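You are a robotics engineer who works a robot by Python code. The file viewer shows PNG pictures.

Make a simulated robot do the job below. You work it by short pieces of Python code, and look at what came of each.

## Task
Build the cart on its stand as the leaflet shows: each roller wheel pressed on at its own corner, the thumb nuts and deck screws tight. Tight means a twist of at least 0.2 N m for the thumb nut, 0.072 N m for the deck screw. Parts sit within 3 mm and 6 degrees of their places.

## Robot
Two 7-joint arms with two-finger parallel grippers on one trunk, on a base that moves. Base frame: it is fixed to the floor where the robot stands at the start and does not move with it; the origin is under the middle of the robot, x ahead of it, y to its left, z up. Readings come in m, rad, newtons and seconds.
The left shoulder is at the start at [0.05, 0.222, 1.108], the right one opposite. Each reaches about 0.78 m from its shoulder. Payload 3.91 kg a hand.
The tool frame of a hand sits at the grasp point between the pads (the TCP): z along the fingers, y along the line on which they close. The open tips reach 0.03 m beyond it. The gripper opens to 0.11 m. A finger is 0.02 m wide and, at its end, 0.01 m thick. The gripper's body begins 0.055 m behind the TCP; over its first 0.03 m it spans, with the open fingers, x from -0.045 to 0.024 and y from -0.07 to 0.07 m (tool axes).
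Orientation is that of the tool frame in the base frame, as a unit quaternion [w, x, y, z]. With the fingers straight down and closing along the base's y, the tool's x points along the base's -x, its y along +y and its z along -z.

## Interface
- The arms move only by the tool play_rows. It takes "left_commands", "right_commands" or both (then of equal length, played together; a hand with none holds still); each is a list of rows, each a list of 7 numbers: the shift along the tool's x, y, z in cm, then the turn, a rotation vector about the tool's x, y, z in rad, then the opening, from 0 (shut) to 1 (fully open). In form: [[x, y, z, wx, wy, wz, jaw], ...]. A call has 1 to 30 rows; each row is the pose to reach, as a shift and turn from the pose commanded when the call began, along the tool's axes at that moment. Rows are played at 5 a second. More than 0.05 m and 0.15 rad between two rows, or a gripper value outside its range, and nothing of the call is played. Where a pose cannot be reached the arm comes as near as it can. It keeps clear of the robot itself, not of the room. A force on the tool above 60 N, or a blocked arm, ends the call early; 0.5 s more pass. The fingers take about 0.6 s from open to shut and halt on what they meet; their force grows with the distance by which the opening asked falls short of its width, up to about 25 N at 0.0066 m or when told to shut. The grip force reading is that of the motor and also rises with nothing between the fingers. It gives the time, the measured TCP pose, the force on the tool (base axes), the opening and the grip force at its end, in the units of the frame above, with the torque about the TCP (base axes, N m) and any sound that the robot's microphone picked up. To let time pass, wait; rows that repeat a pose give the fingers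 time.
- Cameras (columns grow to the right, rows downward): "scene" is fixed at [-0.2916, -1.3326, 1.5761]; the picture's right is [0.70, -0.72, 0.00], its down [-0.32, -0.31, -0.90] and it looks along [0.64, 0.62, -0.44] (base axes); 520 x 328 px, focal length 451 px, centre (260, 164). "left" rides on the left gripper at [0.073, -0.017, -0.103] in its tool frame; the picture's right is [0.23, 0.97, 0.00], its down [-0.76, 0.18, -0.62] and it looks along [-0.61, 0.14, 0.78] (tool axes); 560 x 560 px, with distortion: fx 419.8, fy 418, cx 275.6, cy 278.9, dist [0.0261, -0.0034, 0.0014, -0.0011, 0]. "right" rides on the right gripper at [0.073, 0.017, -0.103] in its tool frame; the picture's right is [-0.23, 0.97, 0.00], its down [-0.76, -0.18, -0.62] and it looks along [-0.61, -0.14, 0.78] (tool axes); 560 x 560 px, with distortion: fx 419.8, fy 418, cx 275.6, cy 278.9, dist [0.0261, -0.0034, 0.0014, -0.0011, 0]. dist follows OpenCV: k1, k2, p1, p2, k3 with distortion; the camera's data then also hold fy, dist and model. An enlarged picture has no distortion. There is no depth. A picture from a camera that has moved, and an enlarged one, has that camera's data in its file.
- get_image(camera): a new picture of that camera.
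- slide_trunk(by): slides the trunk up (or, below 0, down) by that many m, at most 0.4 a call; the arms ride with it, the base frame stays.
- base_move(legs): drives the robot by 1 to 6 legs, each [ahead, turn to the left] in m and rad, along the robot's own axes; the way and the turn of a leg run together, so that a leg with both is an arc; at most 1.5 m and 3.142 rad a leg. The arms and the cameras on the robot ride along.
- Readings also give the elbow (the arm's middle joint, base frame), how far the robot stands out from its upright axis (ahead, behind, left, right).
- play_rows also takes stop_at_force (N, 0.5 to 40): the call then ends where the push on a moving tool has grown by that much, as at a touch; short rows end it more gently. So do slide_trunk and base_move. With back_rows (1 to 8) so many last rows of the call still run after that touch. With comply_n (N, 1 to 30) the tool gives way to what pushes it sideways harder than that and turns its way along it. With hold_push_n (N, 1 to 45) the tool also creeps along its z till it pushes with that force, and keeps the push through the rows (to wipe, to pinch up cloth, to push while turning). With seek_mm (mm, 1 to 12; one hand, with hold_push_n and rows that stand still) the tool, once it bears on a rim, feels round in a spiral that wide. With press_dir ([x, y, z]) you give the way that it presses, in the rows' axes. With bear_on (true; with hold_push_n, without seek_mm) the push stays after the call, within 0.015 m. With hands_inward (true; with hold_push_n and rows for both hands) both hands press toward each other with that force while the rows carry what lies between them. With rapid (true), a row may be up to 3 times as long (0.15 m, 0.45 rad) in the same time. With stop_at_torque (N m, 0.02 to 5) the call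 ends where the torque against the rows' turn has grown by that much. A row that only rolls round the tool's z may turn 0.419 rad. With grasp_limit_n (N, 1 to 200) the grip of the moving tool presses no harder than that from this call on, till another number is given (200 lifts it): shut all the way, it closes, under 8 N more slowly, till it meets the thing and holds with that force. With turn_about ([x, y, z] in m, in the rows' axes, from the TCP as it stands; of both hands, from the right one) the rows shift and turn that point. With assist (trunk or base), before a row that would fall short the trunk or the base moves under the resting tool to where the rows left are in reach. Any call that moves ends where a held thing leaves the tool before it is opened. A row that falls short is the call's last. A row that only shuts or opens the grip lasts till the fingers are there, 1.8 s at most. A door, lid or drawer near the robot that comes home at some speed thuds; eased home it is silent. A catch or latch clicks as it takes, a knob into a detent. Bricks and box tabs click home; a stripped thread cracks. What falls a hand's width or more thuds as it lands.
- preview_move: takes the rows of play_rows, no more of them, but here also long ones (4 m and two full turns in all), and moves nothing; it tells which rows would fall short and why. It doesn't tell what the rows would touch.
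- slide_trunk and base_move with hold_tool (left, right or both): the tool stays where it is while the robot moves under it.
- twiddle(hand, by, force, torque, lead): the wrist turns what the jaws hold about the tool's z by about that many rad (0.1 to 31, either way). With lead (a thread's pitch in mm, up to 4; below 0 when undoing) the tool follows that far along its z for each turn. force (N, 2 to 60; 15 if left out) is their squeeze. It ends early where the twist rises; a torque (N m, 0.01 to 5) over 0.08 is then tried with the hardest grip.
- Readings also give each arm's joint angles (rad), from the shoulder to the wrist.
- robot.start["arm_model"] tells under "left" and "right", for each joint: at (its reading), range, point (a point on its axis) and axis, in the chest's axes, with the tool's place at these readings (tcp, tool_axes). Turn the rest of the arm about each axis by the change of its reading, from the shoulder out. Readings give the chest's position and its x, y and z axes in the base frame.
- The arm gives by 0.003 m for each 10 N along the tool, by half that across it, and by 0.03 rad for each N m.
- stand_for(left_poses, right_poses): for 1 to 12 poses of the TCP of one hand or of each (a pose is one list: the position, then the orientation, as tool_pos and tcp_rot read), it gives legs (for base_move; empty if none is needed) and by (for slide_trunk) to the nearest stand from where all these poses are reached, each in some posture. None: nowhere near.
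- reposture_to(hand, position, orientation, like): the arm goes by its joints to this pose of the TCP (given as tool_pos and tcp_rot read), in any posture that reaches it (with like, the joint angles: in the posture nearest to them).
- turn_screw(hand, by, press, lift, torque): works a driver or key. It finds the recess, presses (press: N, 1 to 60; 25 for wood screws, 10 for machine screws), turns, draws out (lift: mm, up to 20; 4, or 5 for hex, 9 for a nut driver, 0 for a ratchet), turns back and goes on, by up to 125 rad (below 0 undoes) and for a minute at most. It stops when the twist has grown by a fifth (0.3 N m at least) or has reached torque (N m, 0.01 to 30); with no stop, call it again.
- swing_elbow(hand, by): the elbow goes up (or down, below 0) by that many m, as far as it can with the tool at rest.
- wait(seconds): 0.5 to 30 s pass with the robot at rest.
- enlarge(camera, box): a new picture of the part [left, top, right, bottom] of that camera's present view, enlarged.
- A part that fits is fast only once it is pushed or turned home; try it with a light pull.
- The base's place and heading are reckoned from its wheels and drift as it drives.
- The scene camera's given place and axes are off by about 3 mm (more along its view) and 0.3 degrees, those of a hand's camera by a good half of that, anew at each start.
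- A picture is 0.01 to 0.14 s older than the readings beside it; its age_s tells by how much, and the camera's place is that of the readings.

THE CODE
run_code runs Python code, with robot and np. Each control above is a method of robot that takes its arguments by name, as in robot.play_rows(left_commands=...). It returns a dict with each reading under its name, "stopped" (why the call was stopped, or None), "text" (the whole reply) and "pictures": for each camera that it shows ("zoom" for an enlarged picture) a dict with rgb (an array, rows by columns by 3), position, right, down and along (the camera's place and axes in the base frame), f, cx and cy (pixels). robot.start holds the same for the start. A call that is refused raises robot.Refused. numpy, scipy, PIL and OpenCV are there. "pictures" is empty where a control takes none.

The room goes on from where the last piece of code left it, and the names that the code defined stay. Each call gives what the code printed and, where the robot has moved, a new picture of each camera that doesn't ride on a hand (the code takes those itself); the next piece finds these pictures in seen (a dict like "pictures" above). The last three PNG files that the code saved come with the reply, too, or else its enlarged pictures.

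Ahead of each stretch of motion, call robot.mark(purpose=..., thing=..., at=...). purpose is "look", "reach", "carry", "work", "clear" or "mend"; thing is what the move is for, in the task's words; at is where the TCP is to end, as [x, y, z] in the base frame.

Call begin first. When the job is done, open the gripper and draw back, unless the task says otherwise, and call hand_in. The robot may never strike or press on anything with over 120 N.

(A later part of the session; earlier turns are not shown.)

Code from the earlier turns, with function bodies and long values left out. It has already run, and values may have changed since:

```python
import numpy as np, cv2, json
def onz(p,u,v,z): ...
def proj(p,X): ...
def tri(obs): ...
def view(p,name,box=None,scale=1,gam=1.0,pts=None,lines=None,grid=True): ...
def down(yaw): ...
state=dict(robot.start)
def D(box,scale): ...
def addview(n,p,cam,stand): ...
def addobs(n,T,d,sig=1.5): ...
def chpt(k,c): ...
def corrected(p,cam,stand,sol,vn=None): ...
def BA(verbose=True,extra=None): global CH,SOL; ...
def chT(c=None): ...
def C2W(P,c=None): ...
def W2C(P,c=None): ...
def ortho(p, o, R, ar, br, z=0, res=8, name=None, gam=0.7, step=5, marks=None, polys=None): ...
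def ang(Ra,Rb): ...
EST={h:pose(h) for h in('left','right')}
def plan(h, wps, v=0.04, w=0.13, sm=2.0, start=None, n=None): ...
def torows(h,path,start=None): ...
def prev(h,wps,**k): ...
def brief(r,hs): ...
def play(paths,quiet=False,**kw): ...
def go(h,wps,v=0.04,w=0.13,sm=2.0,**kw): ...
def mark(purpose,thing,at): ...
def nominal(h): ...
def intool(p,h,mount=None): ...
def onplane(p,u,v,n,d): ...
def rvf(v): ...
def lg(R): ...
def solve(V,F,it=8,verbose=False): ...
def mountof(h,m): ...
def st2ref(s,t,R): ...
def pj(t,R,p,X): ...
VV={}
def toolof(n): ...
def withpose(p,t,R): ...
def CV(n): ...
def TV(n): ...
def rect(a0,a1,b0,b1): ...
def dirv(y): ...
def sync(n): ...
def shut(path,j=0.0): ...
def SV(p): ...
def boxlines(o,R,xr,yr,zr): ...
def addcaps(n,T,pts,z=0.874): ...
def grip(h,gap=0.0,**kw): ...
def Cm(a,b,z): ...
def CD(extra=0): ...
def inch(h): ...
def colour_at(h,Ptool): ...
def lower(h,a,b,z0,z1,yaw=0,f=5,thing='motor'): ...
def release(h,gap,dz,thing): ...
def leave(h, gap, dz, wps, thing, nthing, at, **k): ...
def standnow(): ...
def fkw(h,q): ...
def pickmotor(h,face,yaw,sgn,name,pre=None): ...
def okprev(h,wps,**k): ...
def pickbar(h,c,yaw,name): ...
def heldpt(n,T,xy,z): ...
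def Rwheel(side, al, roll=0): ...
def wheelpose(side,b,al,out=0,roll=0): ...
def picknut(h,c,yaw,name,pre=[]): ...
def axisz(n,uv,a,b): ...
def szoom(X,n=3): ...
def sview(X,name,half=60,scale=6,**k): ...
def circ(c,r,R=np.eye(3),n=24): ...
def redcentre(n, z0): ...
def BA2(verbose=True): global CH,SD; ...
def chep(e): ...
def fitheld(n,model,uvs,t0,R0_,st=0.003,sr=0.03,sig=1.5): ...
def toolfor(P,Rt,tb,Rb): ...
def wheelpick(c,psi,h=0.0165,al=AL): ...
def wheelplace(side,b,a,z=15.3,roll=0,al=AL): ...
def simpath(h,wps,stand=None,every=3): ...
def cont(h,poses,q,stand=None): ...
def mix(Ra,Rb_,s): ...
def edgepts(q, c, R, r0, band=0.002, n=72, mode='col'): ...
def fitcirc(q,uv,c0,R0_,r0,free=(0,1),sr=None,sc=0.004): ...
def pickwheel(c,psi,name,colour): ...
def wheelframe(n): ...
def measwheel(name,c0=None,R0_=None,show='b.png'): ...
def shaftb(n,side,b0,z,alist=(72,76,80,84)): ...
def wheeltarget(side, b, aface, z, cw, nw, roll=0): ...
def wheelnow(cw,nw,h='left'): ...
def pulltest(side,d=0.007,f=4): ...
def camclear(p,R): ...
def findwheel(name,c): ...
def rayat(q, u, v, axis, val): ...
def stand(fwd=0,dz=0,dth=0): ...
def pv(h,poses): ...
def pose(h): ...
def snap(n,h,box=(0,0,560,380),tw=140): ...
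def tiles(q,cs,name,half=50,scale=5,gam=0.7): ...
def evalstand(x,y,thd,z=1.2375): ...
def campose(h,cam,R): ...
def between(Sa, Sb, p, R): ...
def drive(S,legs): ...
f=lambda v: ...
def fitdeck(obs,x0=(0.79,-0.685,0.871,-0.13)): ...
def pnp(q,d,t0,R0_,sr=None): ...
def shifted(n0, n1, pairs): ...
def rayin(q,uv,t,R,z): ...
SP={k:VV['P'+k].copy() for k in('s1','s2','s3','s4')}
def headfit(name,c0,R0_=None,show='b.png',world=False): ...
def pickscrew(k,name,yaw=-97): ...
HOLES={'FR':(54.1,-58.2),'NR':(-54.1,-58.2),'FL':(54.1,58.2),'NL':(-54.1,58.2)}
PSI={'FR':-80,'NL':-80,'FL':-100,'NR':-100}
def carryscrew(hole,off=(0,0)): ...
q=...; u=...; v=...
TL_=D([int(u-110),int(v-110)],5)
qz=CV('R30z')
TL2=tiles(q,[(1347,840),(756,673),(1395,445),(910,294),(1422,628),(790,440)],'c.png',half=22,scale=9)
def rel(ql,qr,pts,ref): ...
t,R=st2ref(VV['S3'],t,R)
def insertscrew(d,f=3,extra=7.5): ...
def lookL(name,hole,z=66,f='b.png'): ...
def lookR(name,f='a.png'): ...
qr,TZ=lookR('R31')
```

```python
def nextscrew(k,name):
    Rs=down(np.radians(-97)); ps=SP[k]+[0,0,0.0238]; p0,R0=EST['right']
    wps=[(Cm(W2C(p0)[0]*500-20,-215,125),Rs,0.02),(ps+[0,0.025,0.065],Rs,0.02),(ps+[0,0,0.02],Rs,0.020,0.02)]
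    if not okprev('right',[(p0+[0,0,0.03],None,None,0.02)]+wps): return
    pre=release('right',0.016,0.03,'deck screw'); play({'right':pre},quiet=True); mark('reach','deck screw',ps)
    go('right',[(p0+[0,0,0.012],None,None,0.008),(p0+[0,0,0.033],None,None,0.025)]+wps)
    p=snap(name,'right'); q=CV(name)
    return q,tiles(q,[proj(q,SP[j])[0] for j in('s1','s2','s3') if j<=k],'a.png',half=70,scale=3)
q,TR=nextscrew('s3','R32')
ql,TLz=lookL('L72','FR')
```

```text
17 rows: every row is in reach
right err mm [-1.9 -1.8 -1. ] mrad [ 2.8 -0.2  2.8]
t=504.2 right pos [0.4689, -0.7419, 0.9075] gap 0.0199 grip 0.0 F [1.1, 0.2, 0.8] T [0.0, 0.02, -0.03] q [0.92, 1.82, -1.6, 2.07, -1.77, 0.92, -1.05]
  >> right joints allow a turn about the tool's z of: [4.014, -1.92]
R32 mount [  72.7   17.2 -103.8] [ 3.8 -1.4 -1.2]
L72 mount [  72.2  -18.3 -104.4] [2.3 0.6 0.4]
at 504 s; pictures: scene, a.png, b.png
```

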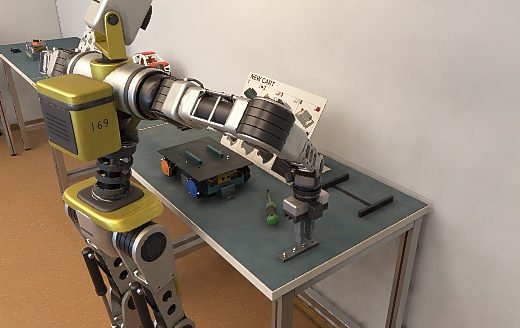

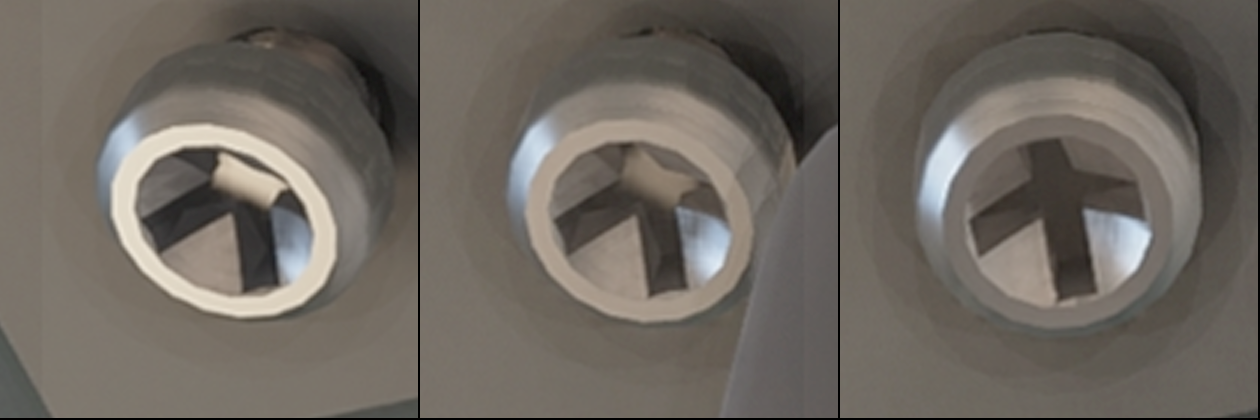

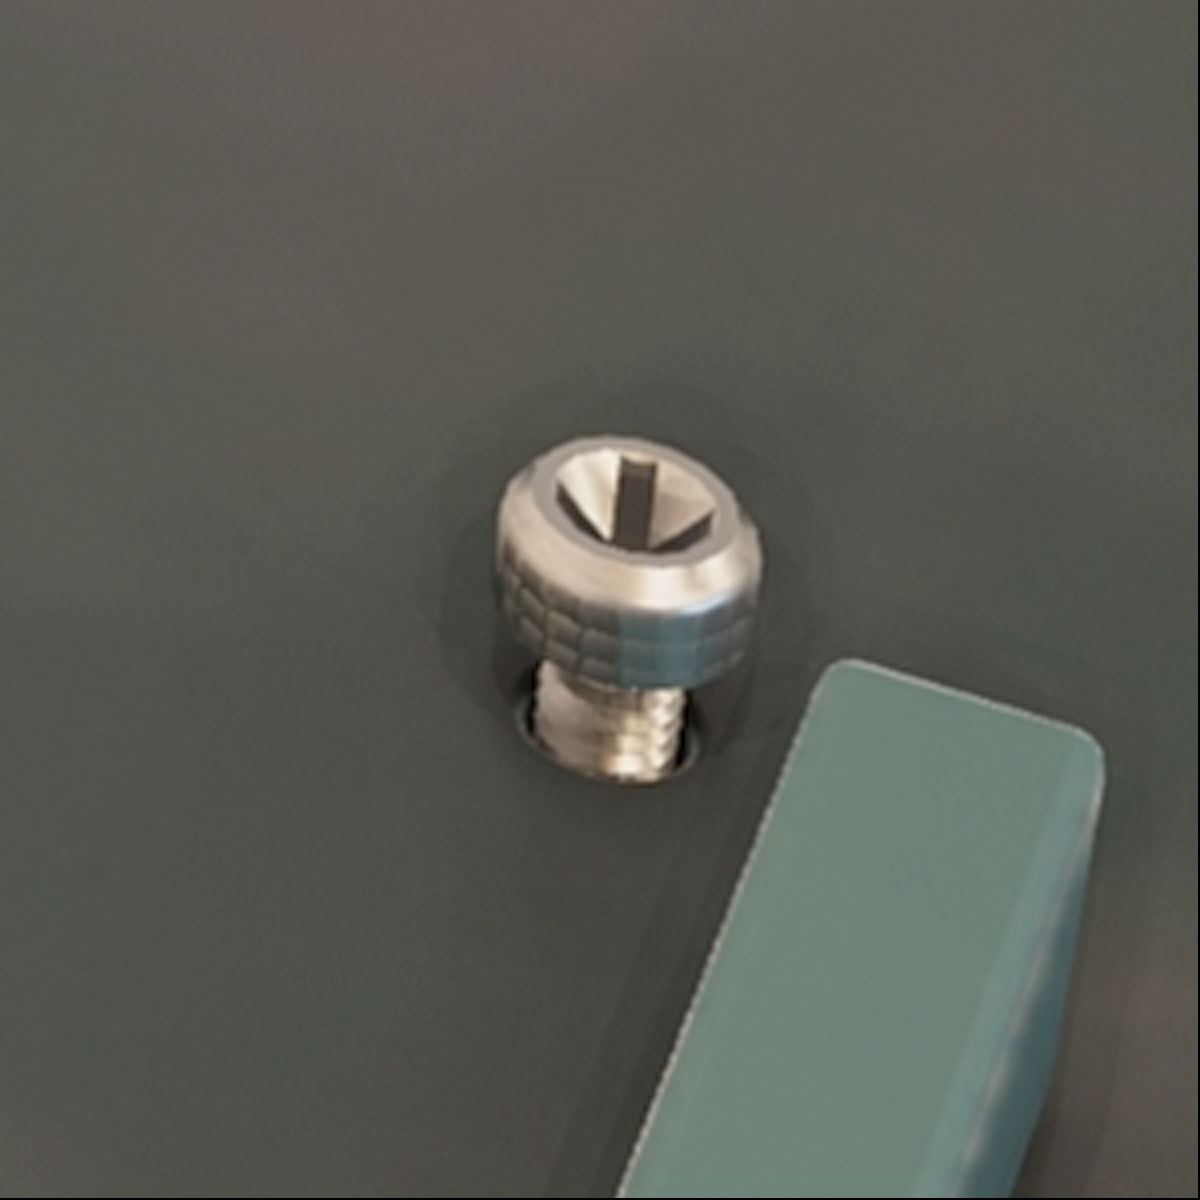

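```python
addobs('R32',TR,{'s1':(224,220),'s2':(638,221),'s3':(1058,221)},sig=1); BA2(0); sync('R32'); SP.update({k:VV['P'+k].copy() for k in('s1','s2','s3')})
def screwto(k,hole,n1,nl,nr):
    res=pickscrew(k,n1)
    if res is None or not 0.007<state['right_finger_gap']<0.0095: print('no grip'); return
    if carryscrew(hole,(0.3,0)) is None: return
    return lookL(nl,hole,72)+lookR(nr)
ql,TLz,qr,TZ=screwto('s3','FL','R33','L73','R34')
```

```text
right err mm [ 0.7 -0.  -0.3] mrad [-1.2  4.3  0.7]
t=505.8 right pos [0.4715, -0.7403, 0.8882] gap 0.0199 grip 0.1 F [-0.9, 0.0, 0.1] T [0.02, -0.02, -0.03] q [0.9, 1.77, -1.62, 2.03, -1.81, 0.88, -1.01]
  >> right joints allow a turn about the tool's z of: [4.014, -1.92]
right err mm [ 0.6 -0.  -0.4] mrad [-1.2  4.3  0.7]
t=506.3 right pos [0.4714, -0.7403, 0.8881] gap 0.0083 grip 25.4 F [0.0, 0.0, -0.4] T [0.01, 0.01, -0.03] q [0.89, 1.77, -1.62, 2.03, -1.81, 0.88, -1.01]
  >> right joints allow a turn about the tool's z of: [4.014, -1.92]
R33 mount [  73.2   17.  -103.6] [-0.1 -2.3 -1.1]
21 rows: every row is in reach
right err mm [ 1.9 -0.7 -1.5] mrad [ 2.4 -3.2 -2.3]
t=510.9 right pos [0.5927, -0.2254, 0.986] gap 0.0083 grip 25.0 F [0.7, 0.2, 0.2] T [0.05, 0.0, 0.01] q [1.26, 0.13, -1.43, 1.6, -1.88, 1.68, 0.26]
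  >> right joints allow a turn about the tool's z of: [2.793, -3.316]
L73 mount [  72.1  -18.3 -104.3] [2.4 0.8 0.4]
R34 mount [  74.4   15.9 -103.2] [-2.1 -0.6  0.7]
at 511 s; pictures: scene, b.png, a.png
```

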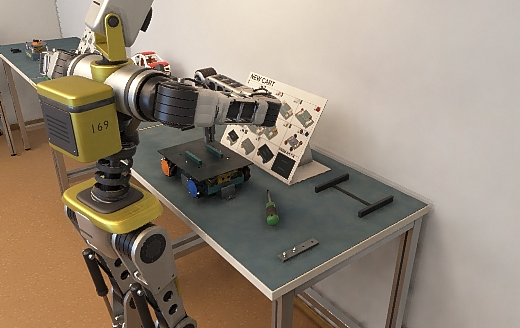

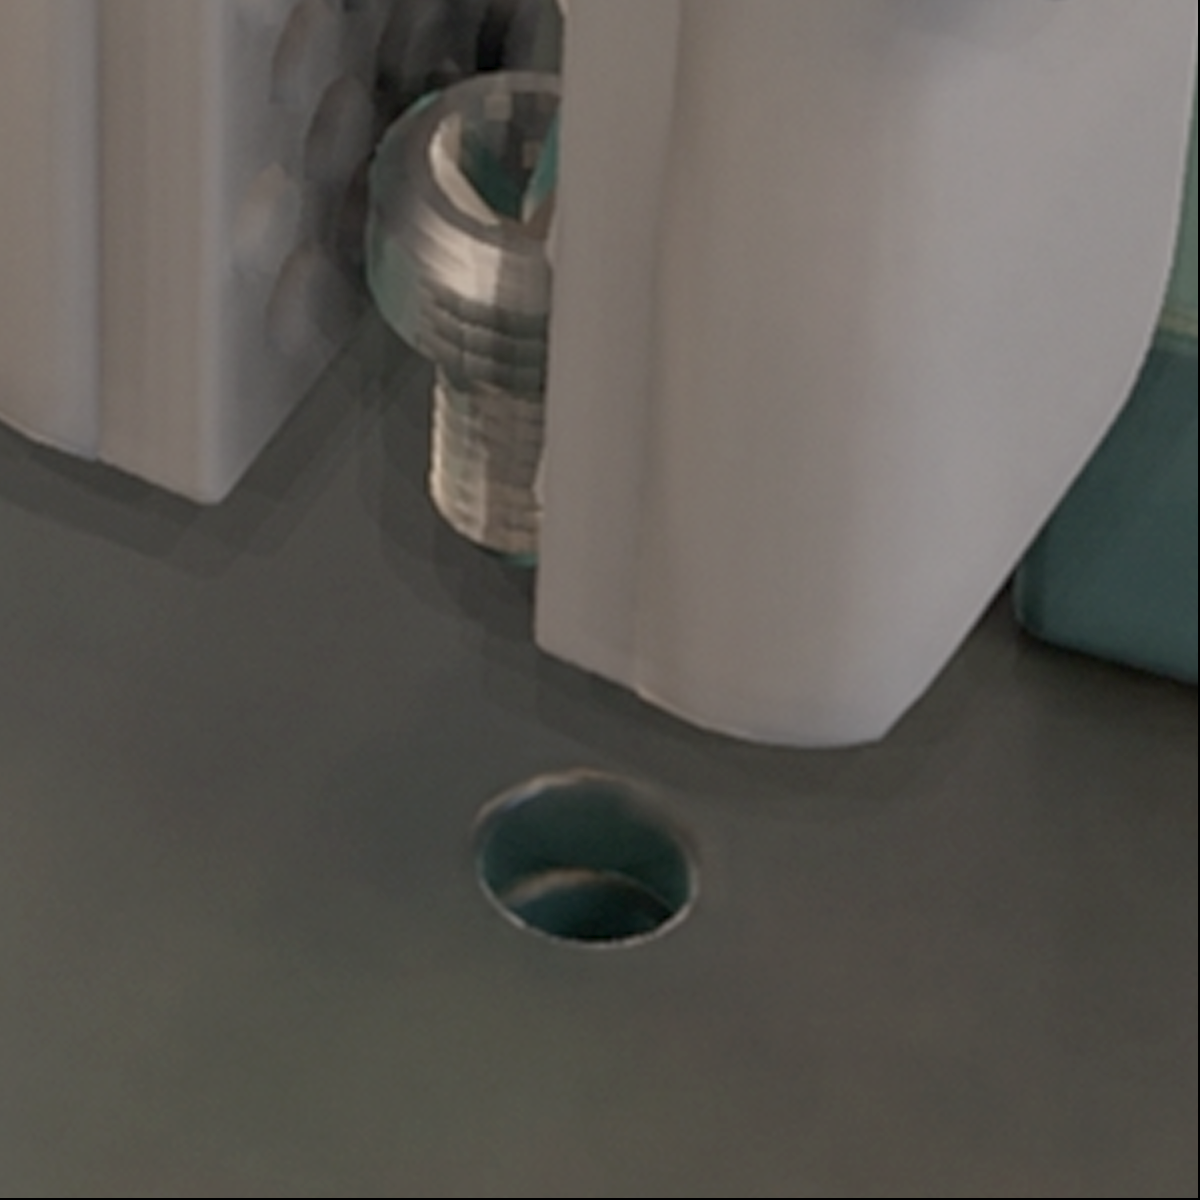

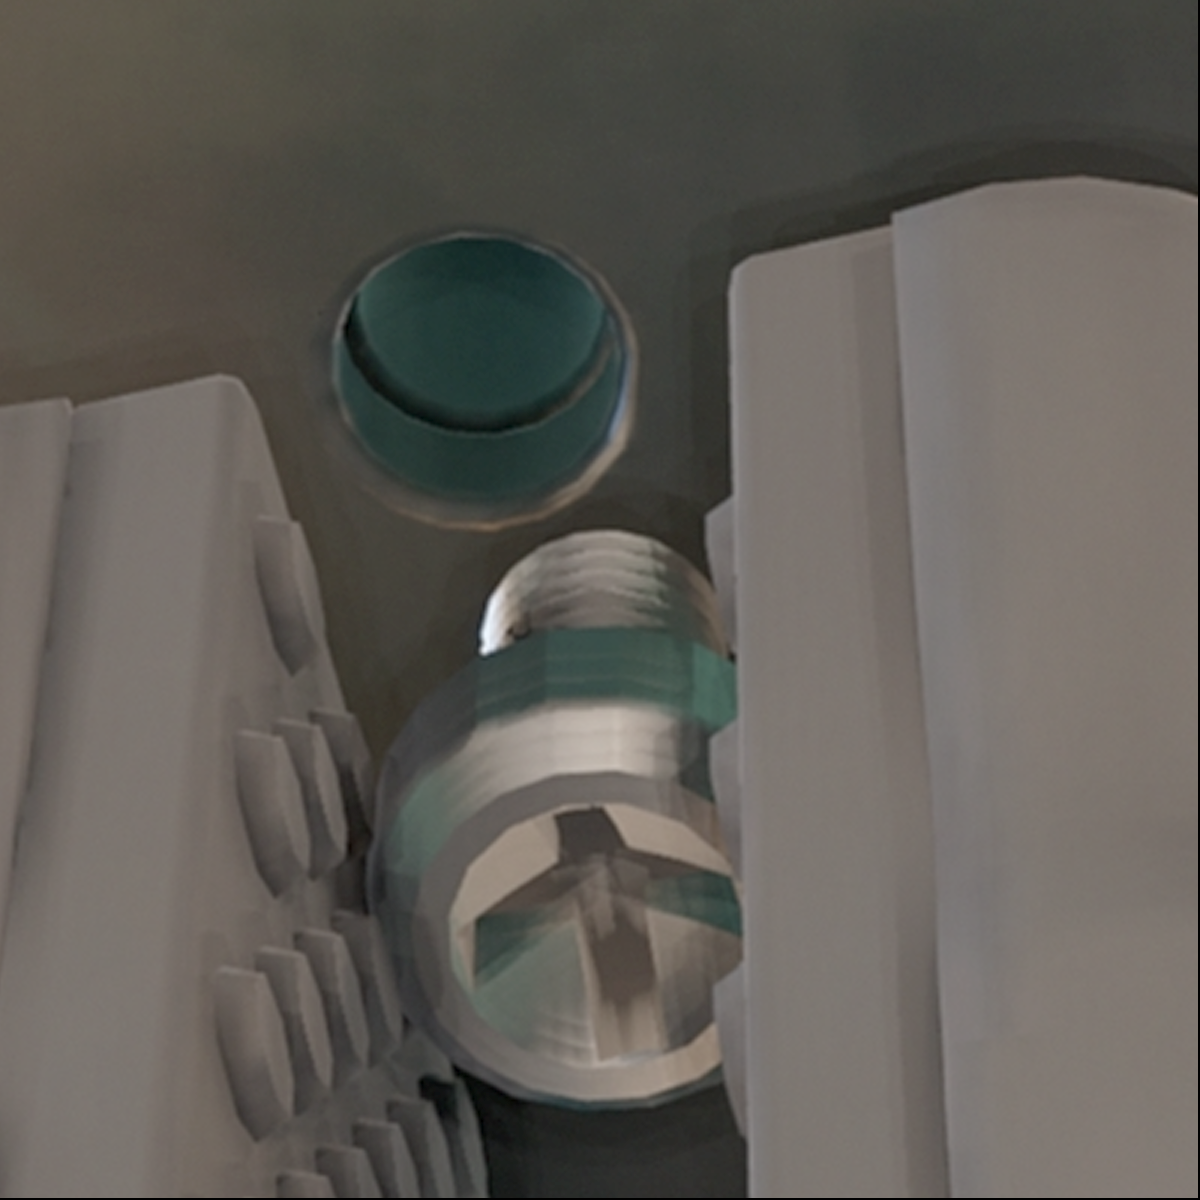

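```python
def screwrel(ql,TLz,qr,TZ,L,R_,show=True):
    pts={k:(TLz(*a),TZ(*b)) for k,a,b in zip(('hole','head','tip'),L,R_)}
    d=rel(ql,qr,pts,'hole')
    if show:
        P={k:onz(ql,*pts[k][0],tri([(ql,*pts[k][0]),(qr,*pts[k][1])])[0][2]) for k in pts}
        u,v=np.array(TLz(600,600)); view(ql,'b.png',[u-150,v-150,u+150,v+150],3,gam=0.7,lines=[circ(P['hole'],0.0033,n=48),circ(P['head'],0.00368,n=48),circ(P['tip'],0.0025,n=48)])
    return d
d=screwrel(ql,TLz,qr,TZ,[(587,857),(548,160),(522,492)],[(480,378),(602,936),(605,641)])
```

```text
hole [53.76 60.95 64.58] rel [0. 0. 0.] [0.26 0.26]
head [56.18 60.02 88.6 ] rel [ 2.42 -0.92 24.02] [0.41 0.41]
tip [56.32 60.13 76.9 ] rel [ 2.57 -0.82 12.33] [0.25 0.25]
at 511 s; pictures: b.png
```

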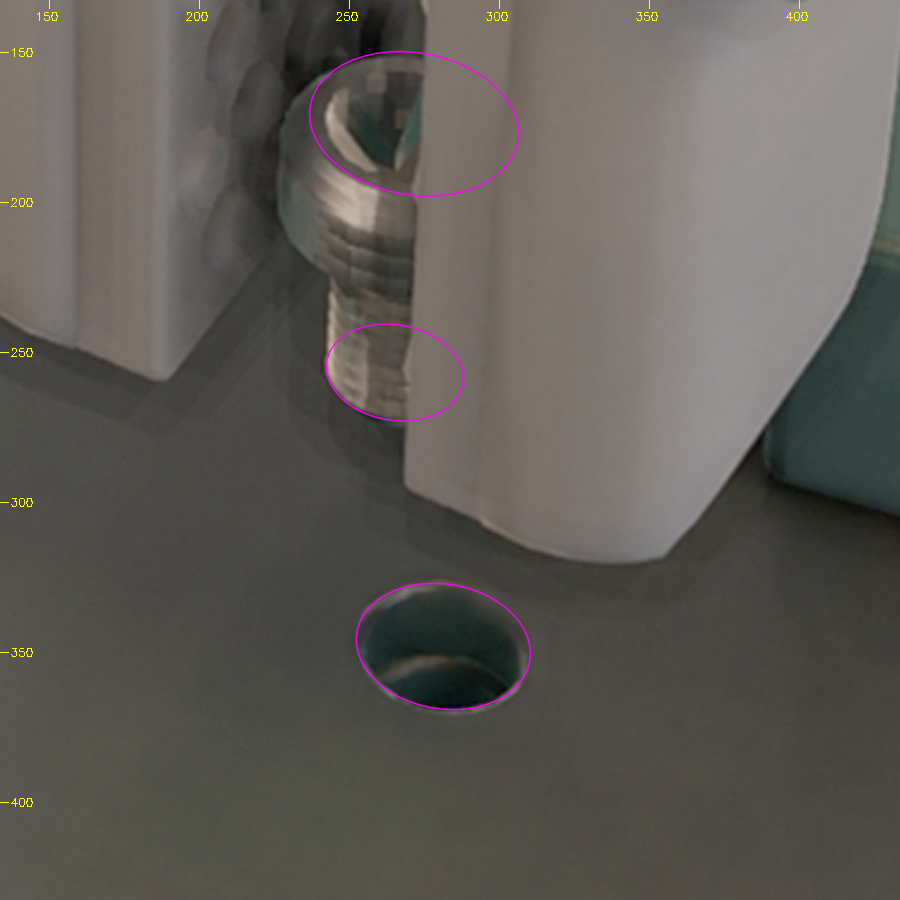

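```python
r=insertscrew([2.53,-0.8,12.3])
ql,TLz=lookL('L74','FL'); qr,TZ=lookR('R35')
```

```text
right err mm [ 1.8 -0.2  2.2] mrad [ 1.2 -1.6 -2.3]
STOPPED stopped in row 10 (right hand): the force on the tool changed by as much as was asked; the commanded pose now lies on the row's line, as far along as the tool got
t=513.4 right pos [0.5903, -0.2238, 0.9699] gap 0.0083 grip 25.1 F [-0.5, 0.1, 0.9] T [0.0, -0.02, 0.03] q [1.24, 0.13, -1.45, 1.6, -1.9, 1.65, 0.26]
  >> right joints allow a turn about the tool's z of: [2.967, -3.316] | stopped in row 10 (right hand): the force on the tool changed by as much as was asked; the commanded pose now lies on the row's line, as far along as the tool got
went down 16.1
L74 mount [  72.1  -18.3 -104.4] [2.5 0.8 0.4]
R35 mount [  72.5   17.4 -102.8] [-0.   0.2  0.4]
at 513 s; pictures: scene, b.png, a.png
```

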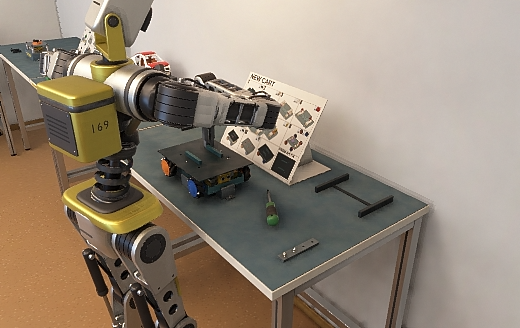

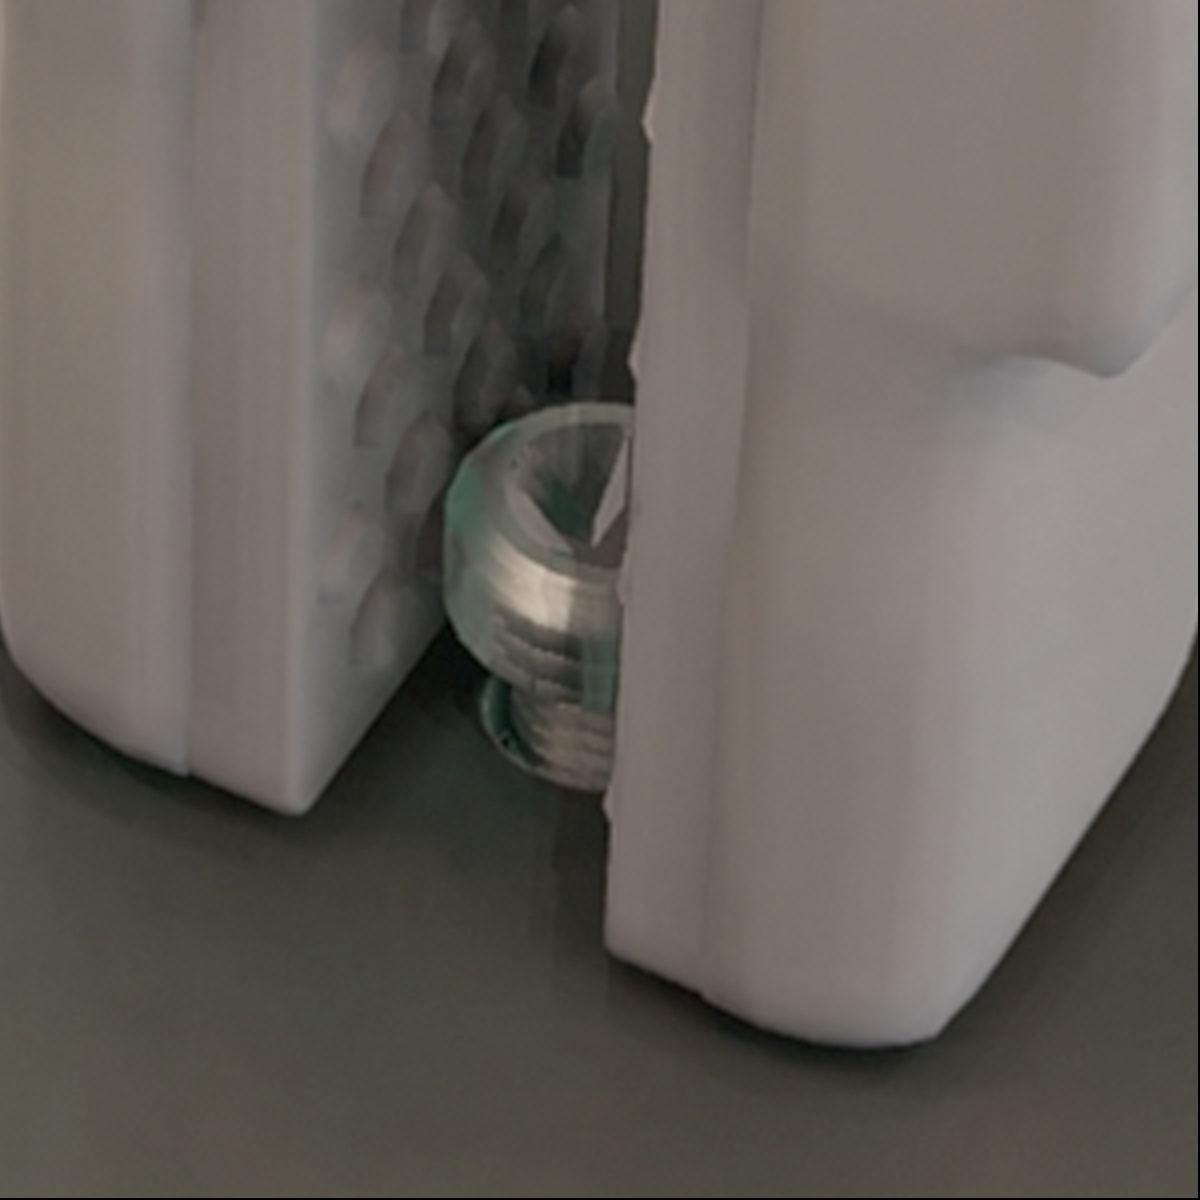

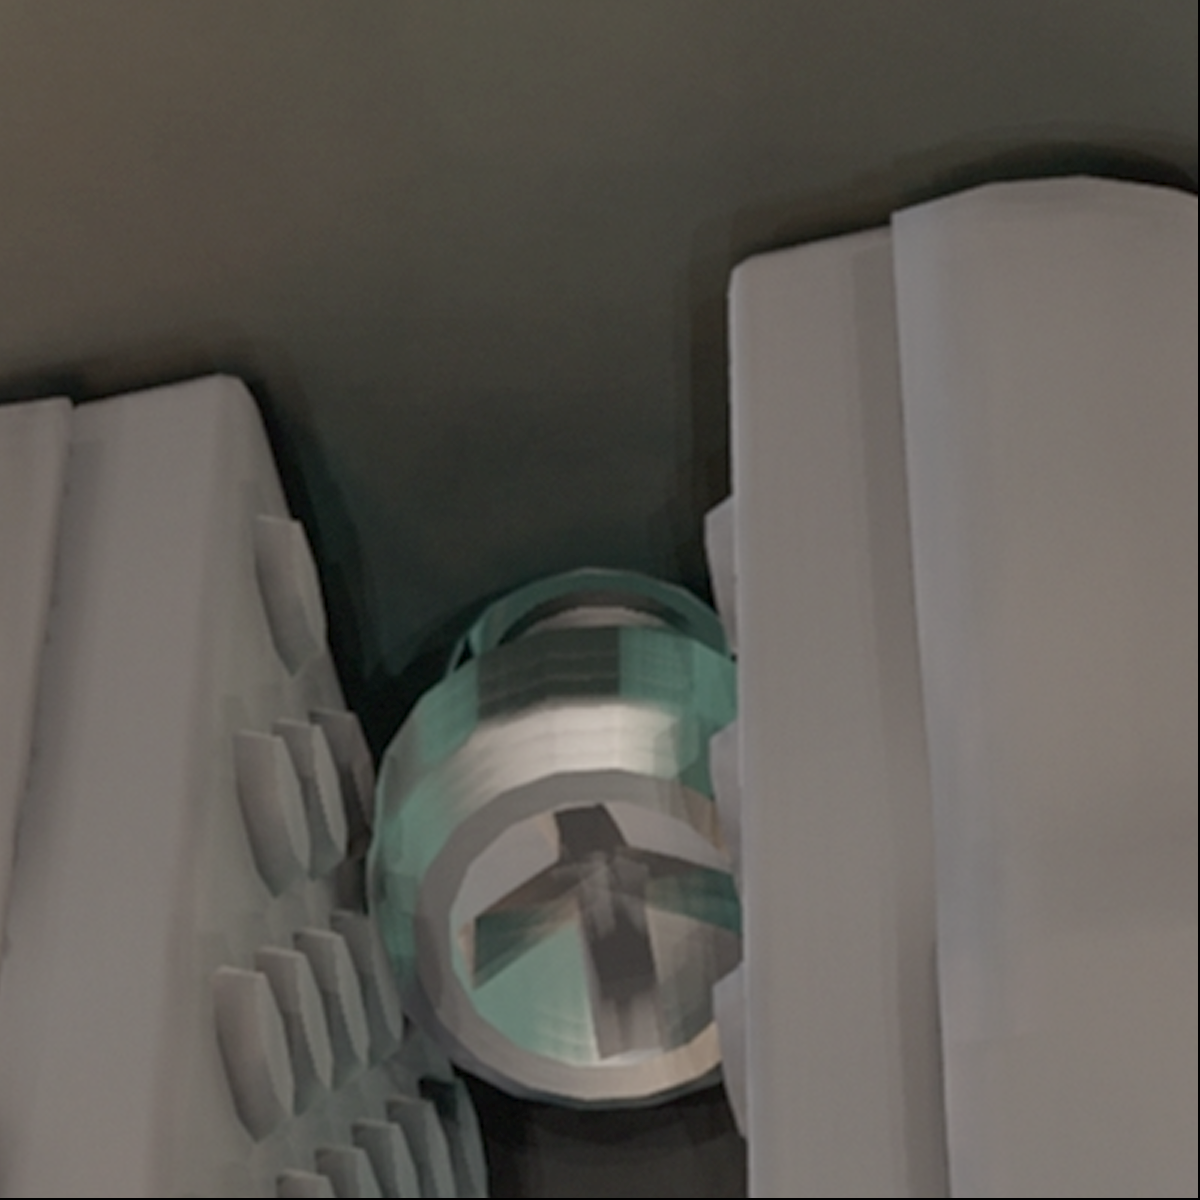

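```python
q,TR=nextscrew('s2','R36')
ql,TLz=lookL('L75','FL')
```

```text
19 rows: every row is in reach
right err mm [-0.5 -2.   3.1] mrad [-4.   4.5 -2.2]
t=518.4 right pos [0.4386, -0.7378, 0.9118] gap 0.02 grip 0.0 F [-0.2, 1.5, 0.5] T [-0.05, 0.0, 0.04] q [0.91, 1.92, -1.63, 2.17, -1.81, 0.89, -1.02]
  >> right joints allow a turn about the tool's z of: [4.014, -1.92]
R36 mount [  72.9   15.9 -103.6] [ 0.6  0.7 -0.4]
L75 mount [  72.1  -18.3 -104.3] [2.4 0.5 0.3]
at 518 s; pictures: scene, a.png, b.png
```

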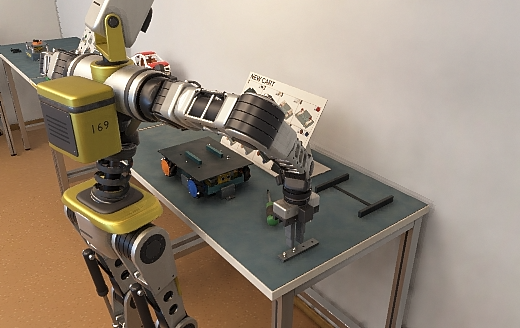

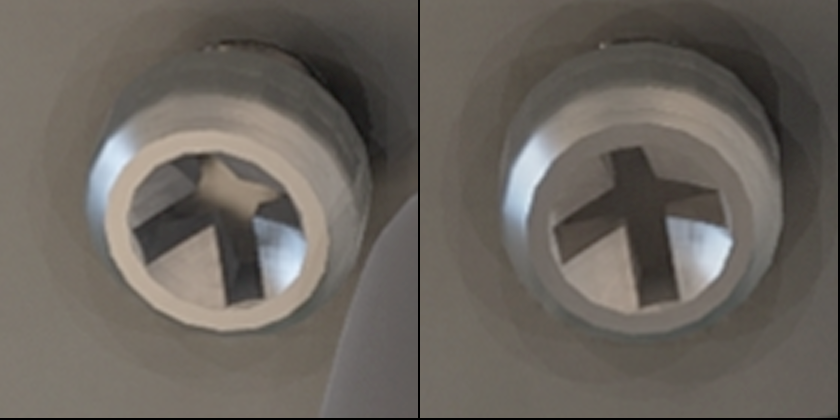

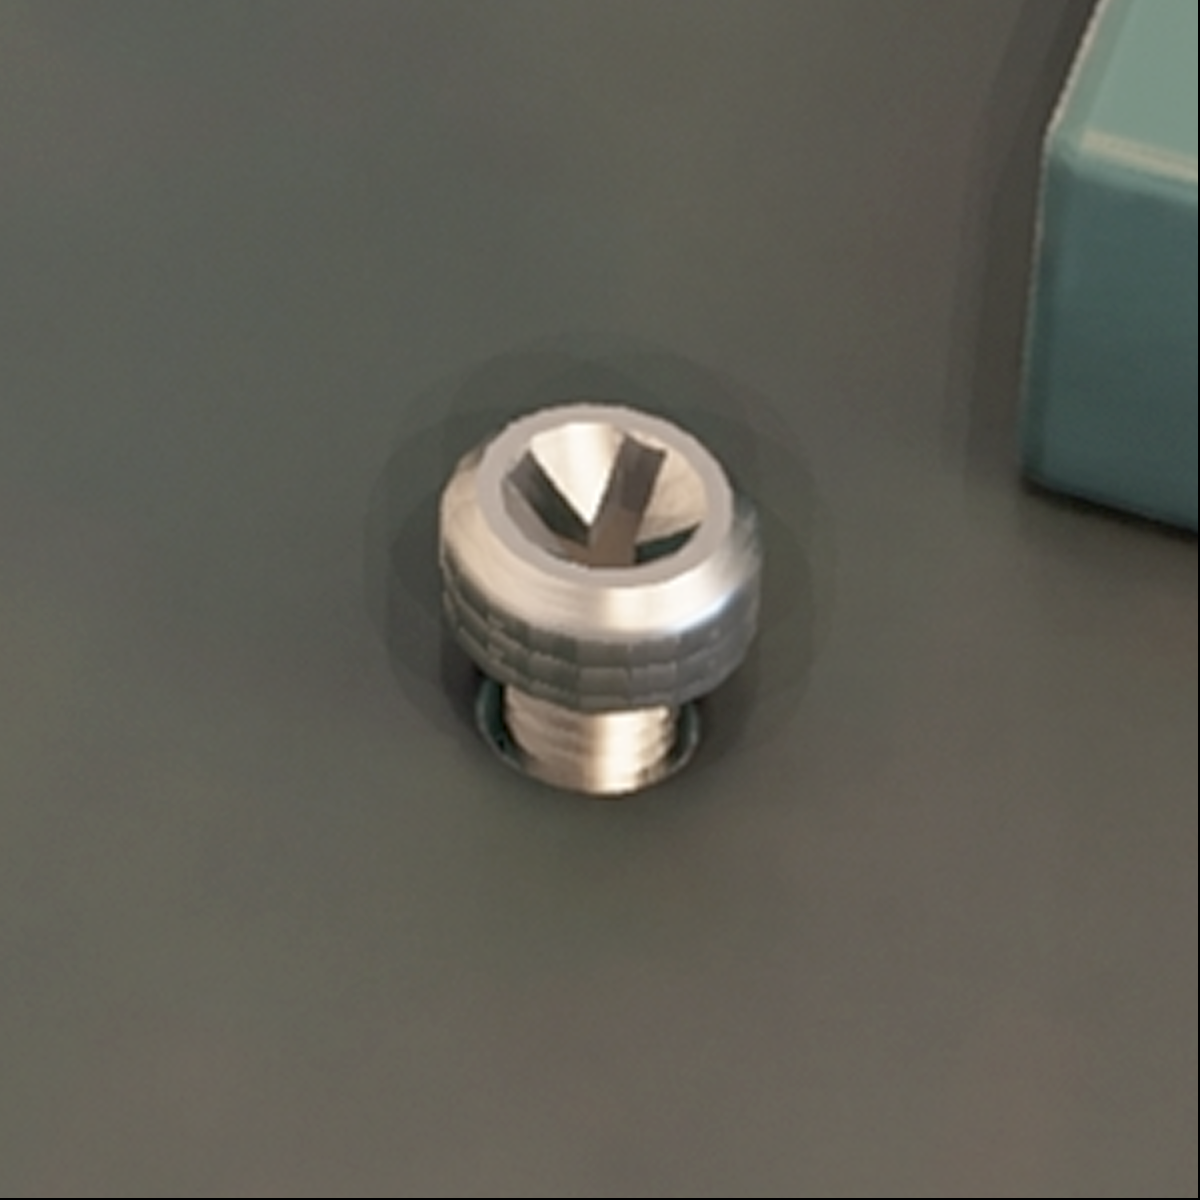

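```python
addobs('R36',TR,{'s1':(217,230),'s2':(640,228)},sig=1); BA2(0); sync('R36'); SP.update({k:VV['P'+k]+[0,0,0.0005] for k in('s1','s2')}); PSI['NL']=-88; PSI['NR']=-97
print(EST['right'][0]-SP['s2'])
ql,TLz,qr,TZ=screwto('s2','NL','R37','L76','R38')
```

```text
[-0.001  -0.0012  0.0462]
right err mm [ 1.5  1.8 -0.3] mrad [ 1.3 -1.5 -2.3]
t=520.0 right pos [0.4407, -0.7341, 0.889] gap 0.02 grip 0.0 F [-0.1, 0.9, 0.6] T [-0.02, 0.0, 0.03] q [0.88, 1.86, -1.67, 2.13, -1.86, 0.83, -0.98]
  >> right joints allow a turn about the tool's z of: [4.014, -1.92]
right err mm [ 1.5  1.8 -0.4] mrad [ 1.3 -1.5 -2.3]
t=520.5 right pos [0.4407, -0.7341, 0.8889] gap 0.0081 grip 24.9 F [-0.8, 0.0, 0.7] T [0.01, 0.04, 0.01] q [0.88, 1.86, -1.67, 2.13, -1.86, 0.83, -0.98]
  >> right joints allow a turn about the tool's z of: [4.014, -1.92]
R37 mount [  73.3   17.7 -103.3] [1.8 2.4 0.4]
21 rows: right hand would fall short: row 8, 9, 10, 11, 12, 13, 14, 15, 16, 17, 18 (row 8: joint 4 at its end (1 is at the shoulder); short by 0.01 m and 0.0 rad; another posture of the arm reaches the last pose; with assist the robot looks for a place from which the rows are in reach)
Traceback (most recent call last):
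  File "code183", line 3, in <module>
    ql,TLz,qr,TZ=screwto('s2','NL','R37','L76','R38')
    ^^^^^^^^^^^^
TypeError: cannot unpack non-iterable NoneType object
at 521 s; pictures: scene, b.png
```

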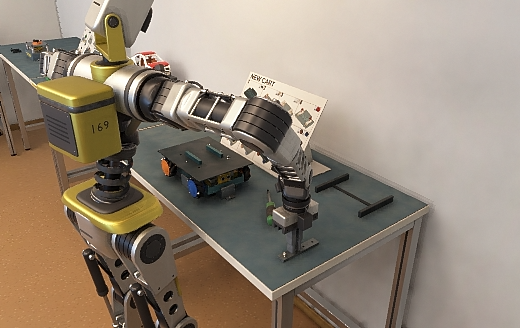

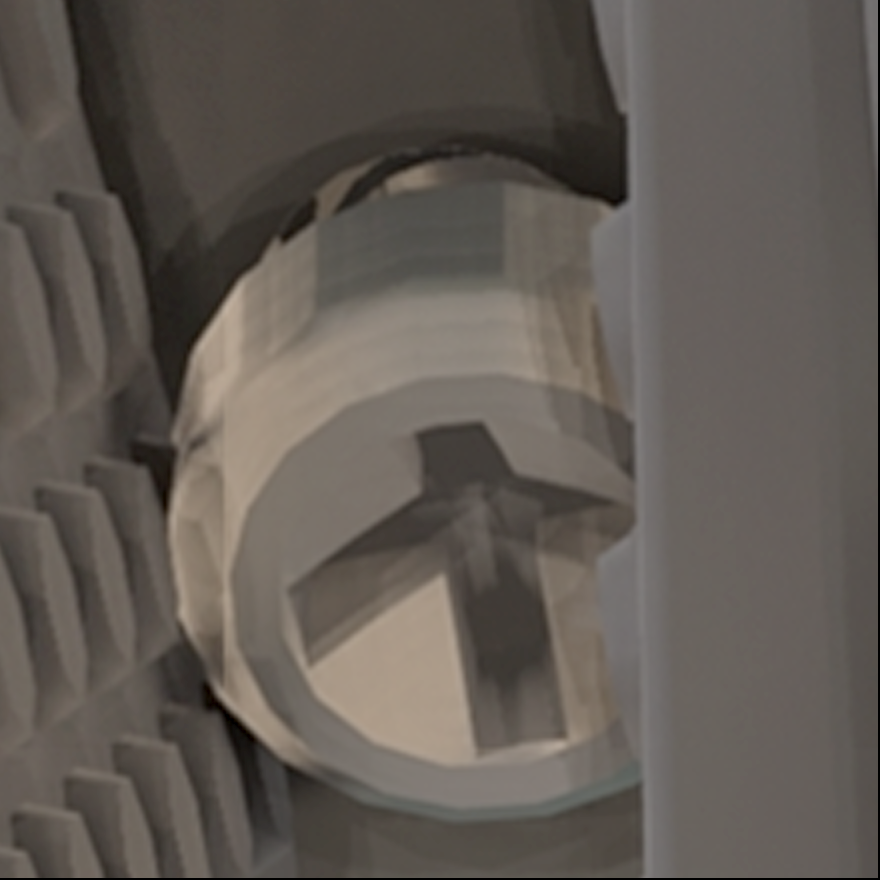

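```python
q=TV('R37'); TH=tiles(q,[proj(q,np.array([0,0,0.0238]))[0]],'b.png',half=110,scale=4)
for z in (23,24,25): print(np.round(rayin(q,TH(480,595),np.zeros(3),np.eye(3),z),2))
def carryscrew(hole,off=(0,0)):
    a,b=HOLES[hole]; Rp=CD(np.radians(PSI[hole])); p0,R0=EST['right']; ph=Cm(a,b,109)-Rp@np.array([off[0],off[1],0])/1000
    wps=[(p0+[0,0,0.012],R0,None,0.006),(p0+[0,0,0.04],R0,None,0.025),(Cm(30,-300,100),Rp),(Cm(20,-190,126),Rp),(ph+[0,0,0.018]+chT()[1]@np.array([0.004,-0.010,0]),Rp),(ph,Rp,None,0.012)]
    if not okprev('right',wps): return None
    mark('carry','deck screw',ph-[0,0,0.015]); return go('right',wps)
r=carryscrew('NL',(-2.0,0))
if r: ql,TLz,qr,TZ=lookL('L76','NL',72)+lookR('R38')
```

```text
[-2.11  0.03 23.  ]
[-2.68 -0.11 24.  ]
[-3.26 -0.25 25.  ]
21 rows: every row is in reach
right err mm [0.3 1.5 0.3] mrad [0.  0.  0.2]
t=525.0 right pos [0.4843, -0.2062, 0.9878] gap 0.0081 grip 25.0 F [0.9, -1.1, 0.9] T [-0.05, 0.02, 0.0] q [1.27, 0.04, -1.54, 1.87, -1.85, 1.68, 0.42]
  >> right joints allow a turn about the tool's z of: [2.618, -3.491]
L76 mount [  72.2  -18.3 -104.4] [2.5 0.7 0.6]
R38 mount [  72.6   16.4 -102.5] [-0.3  1.  -0.7]
at 525 s; pictures: scene, b.png, a.png
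```

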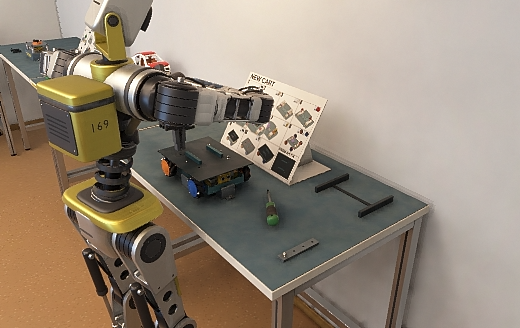

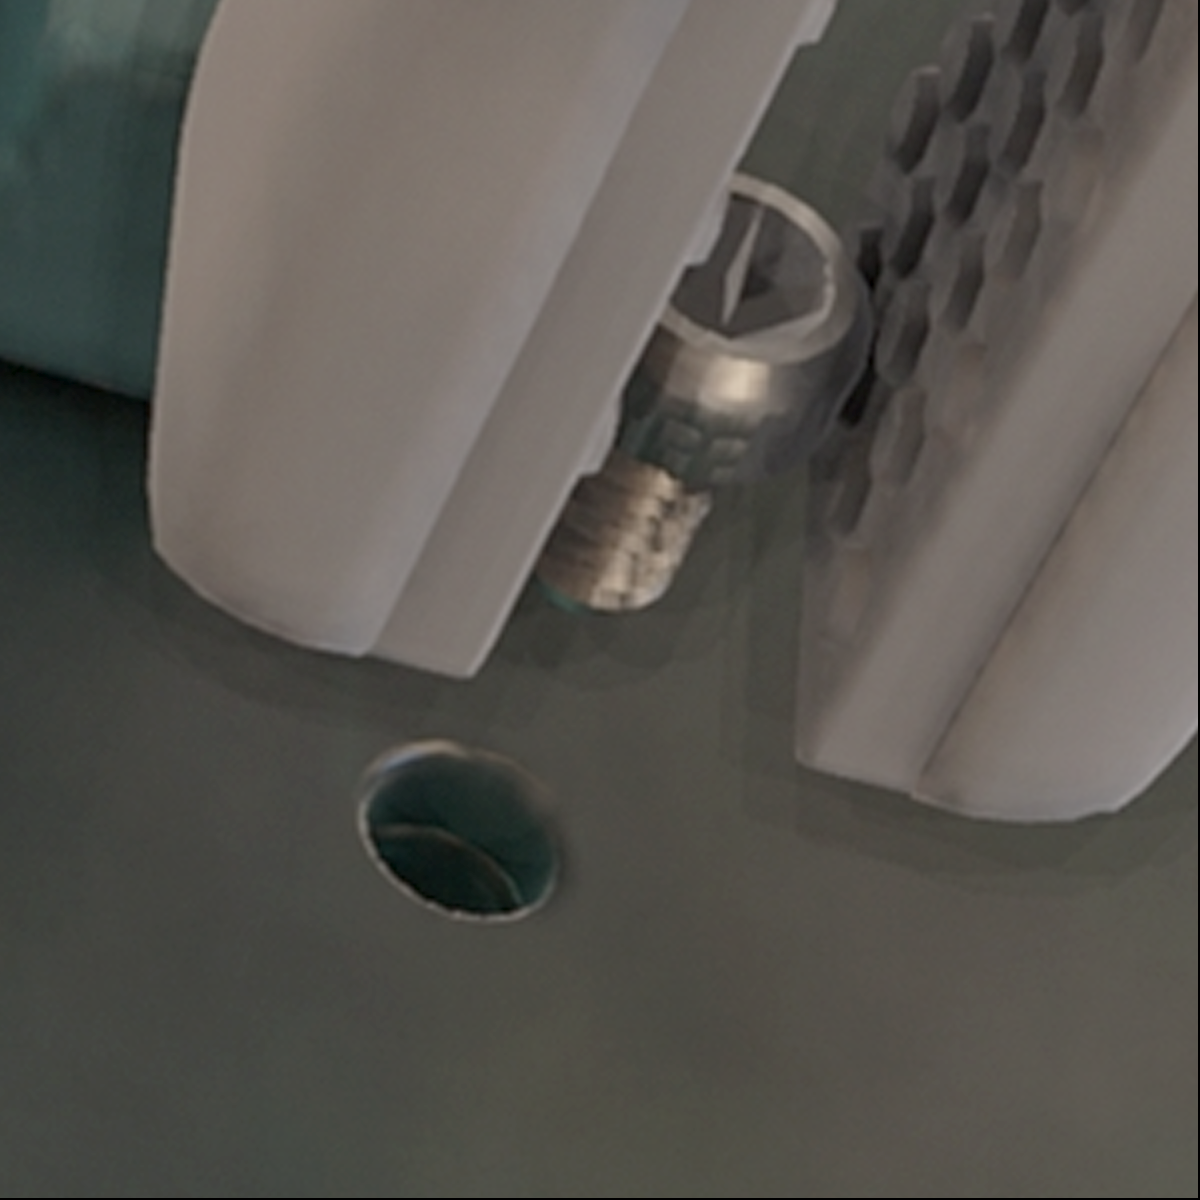

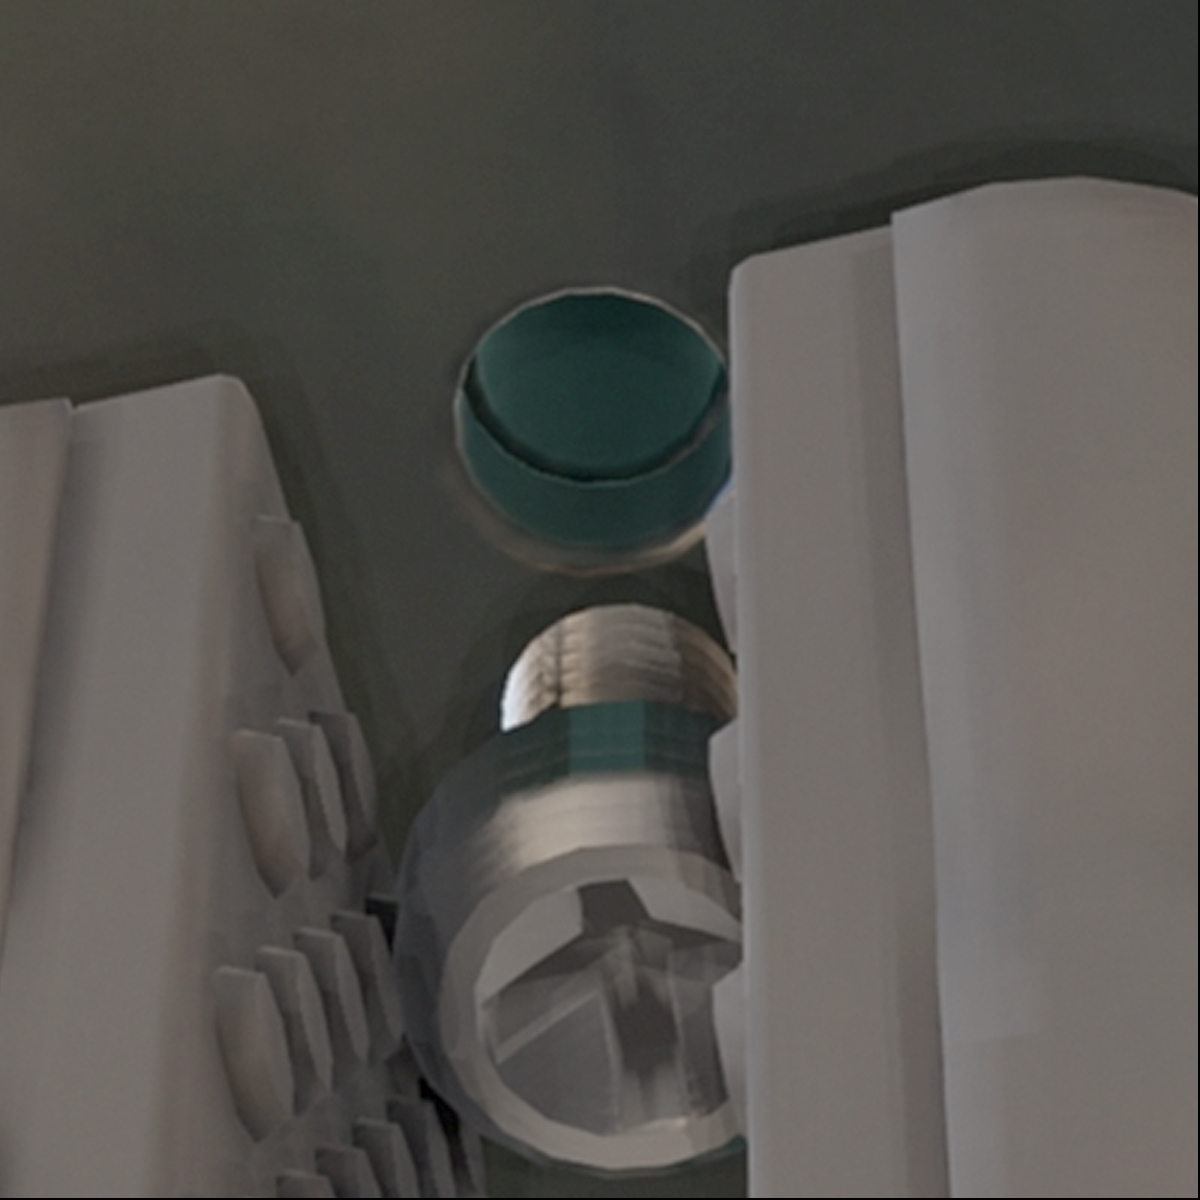

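```python
d=screwrel(ql,TLz,qr,TZ,[(463,831),(733,267),(599,547)],[(596,428),(627,1007),(626,714)])
```

```text
hole [-53.69  61.01  63.9 ] rel [0. 0. 0.] [0.92 0.92]
head [-53.11  60.78  88.11] rel [ 0.58 -0.23 24.21] [0.85 0.85]
tip [-53.25  60.82  76.5 ] rel [ 0.44 -0.19 12.6 ] [0.73 0.73]
at 525 s; pictures: b.png
```

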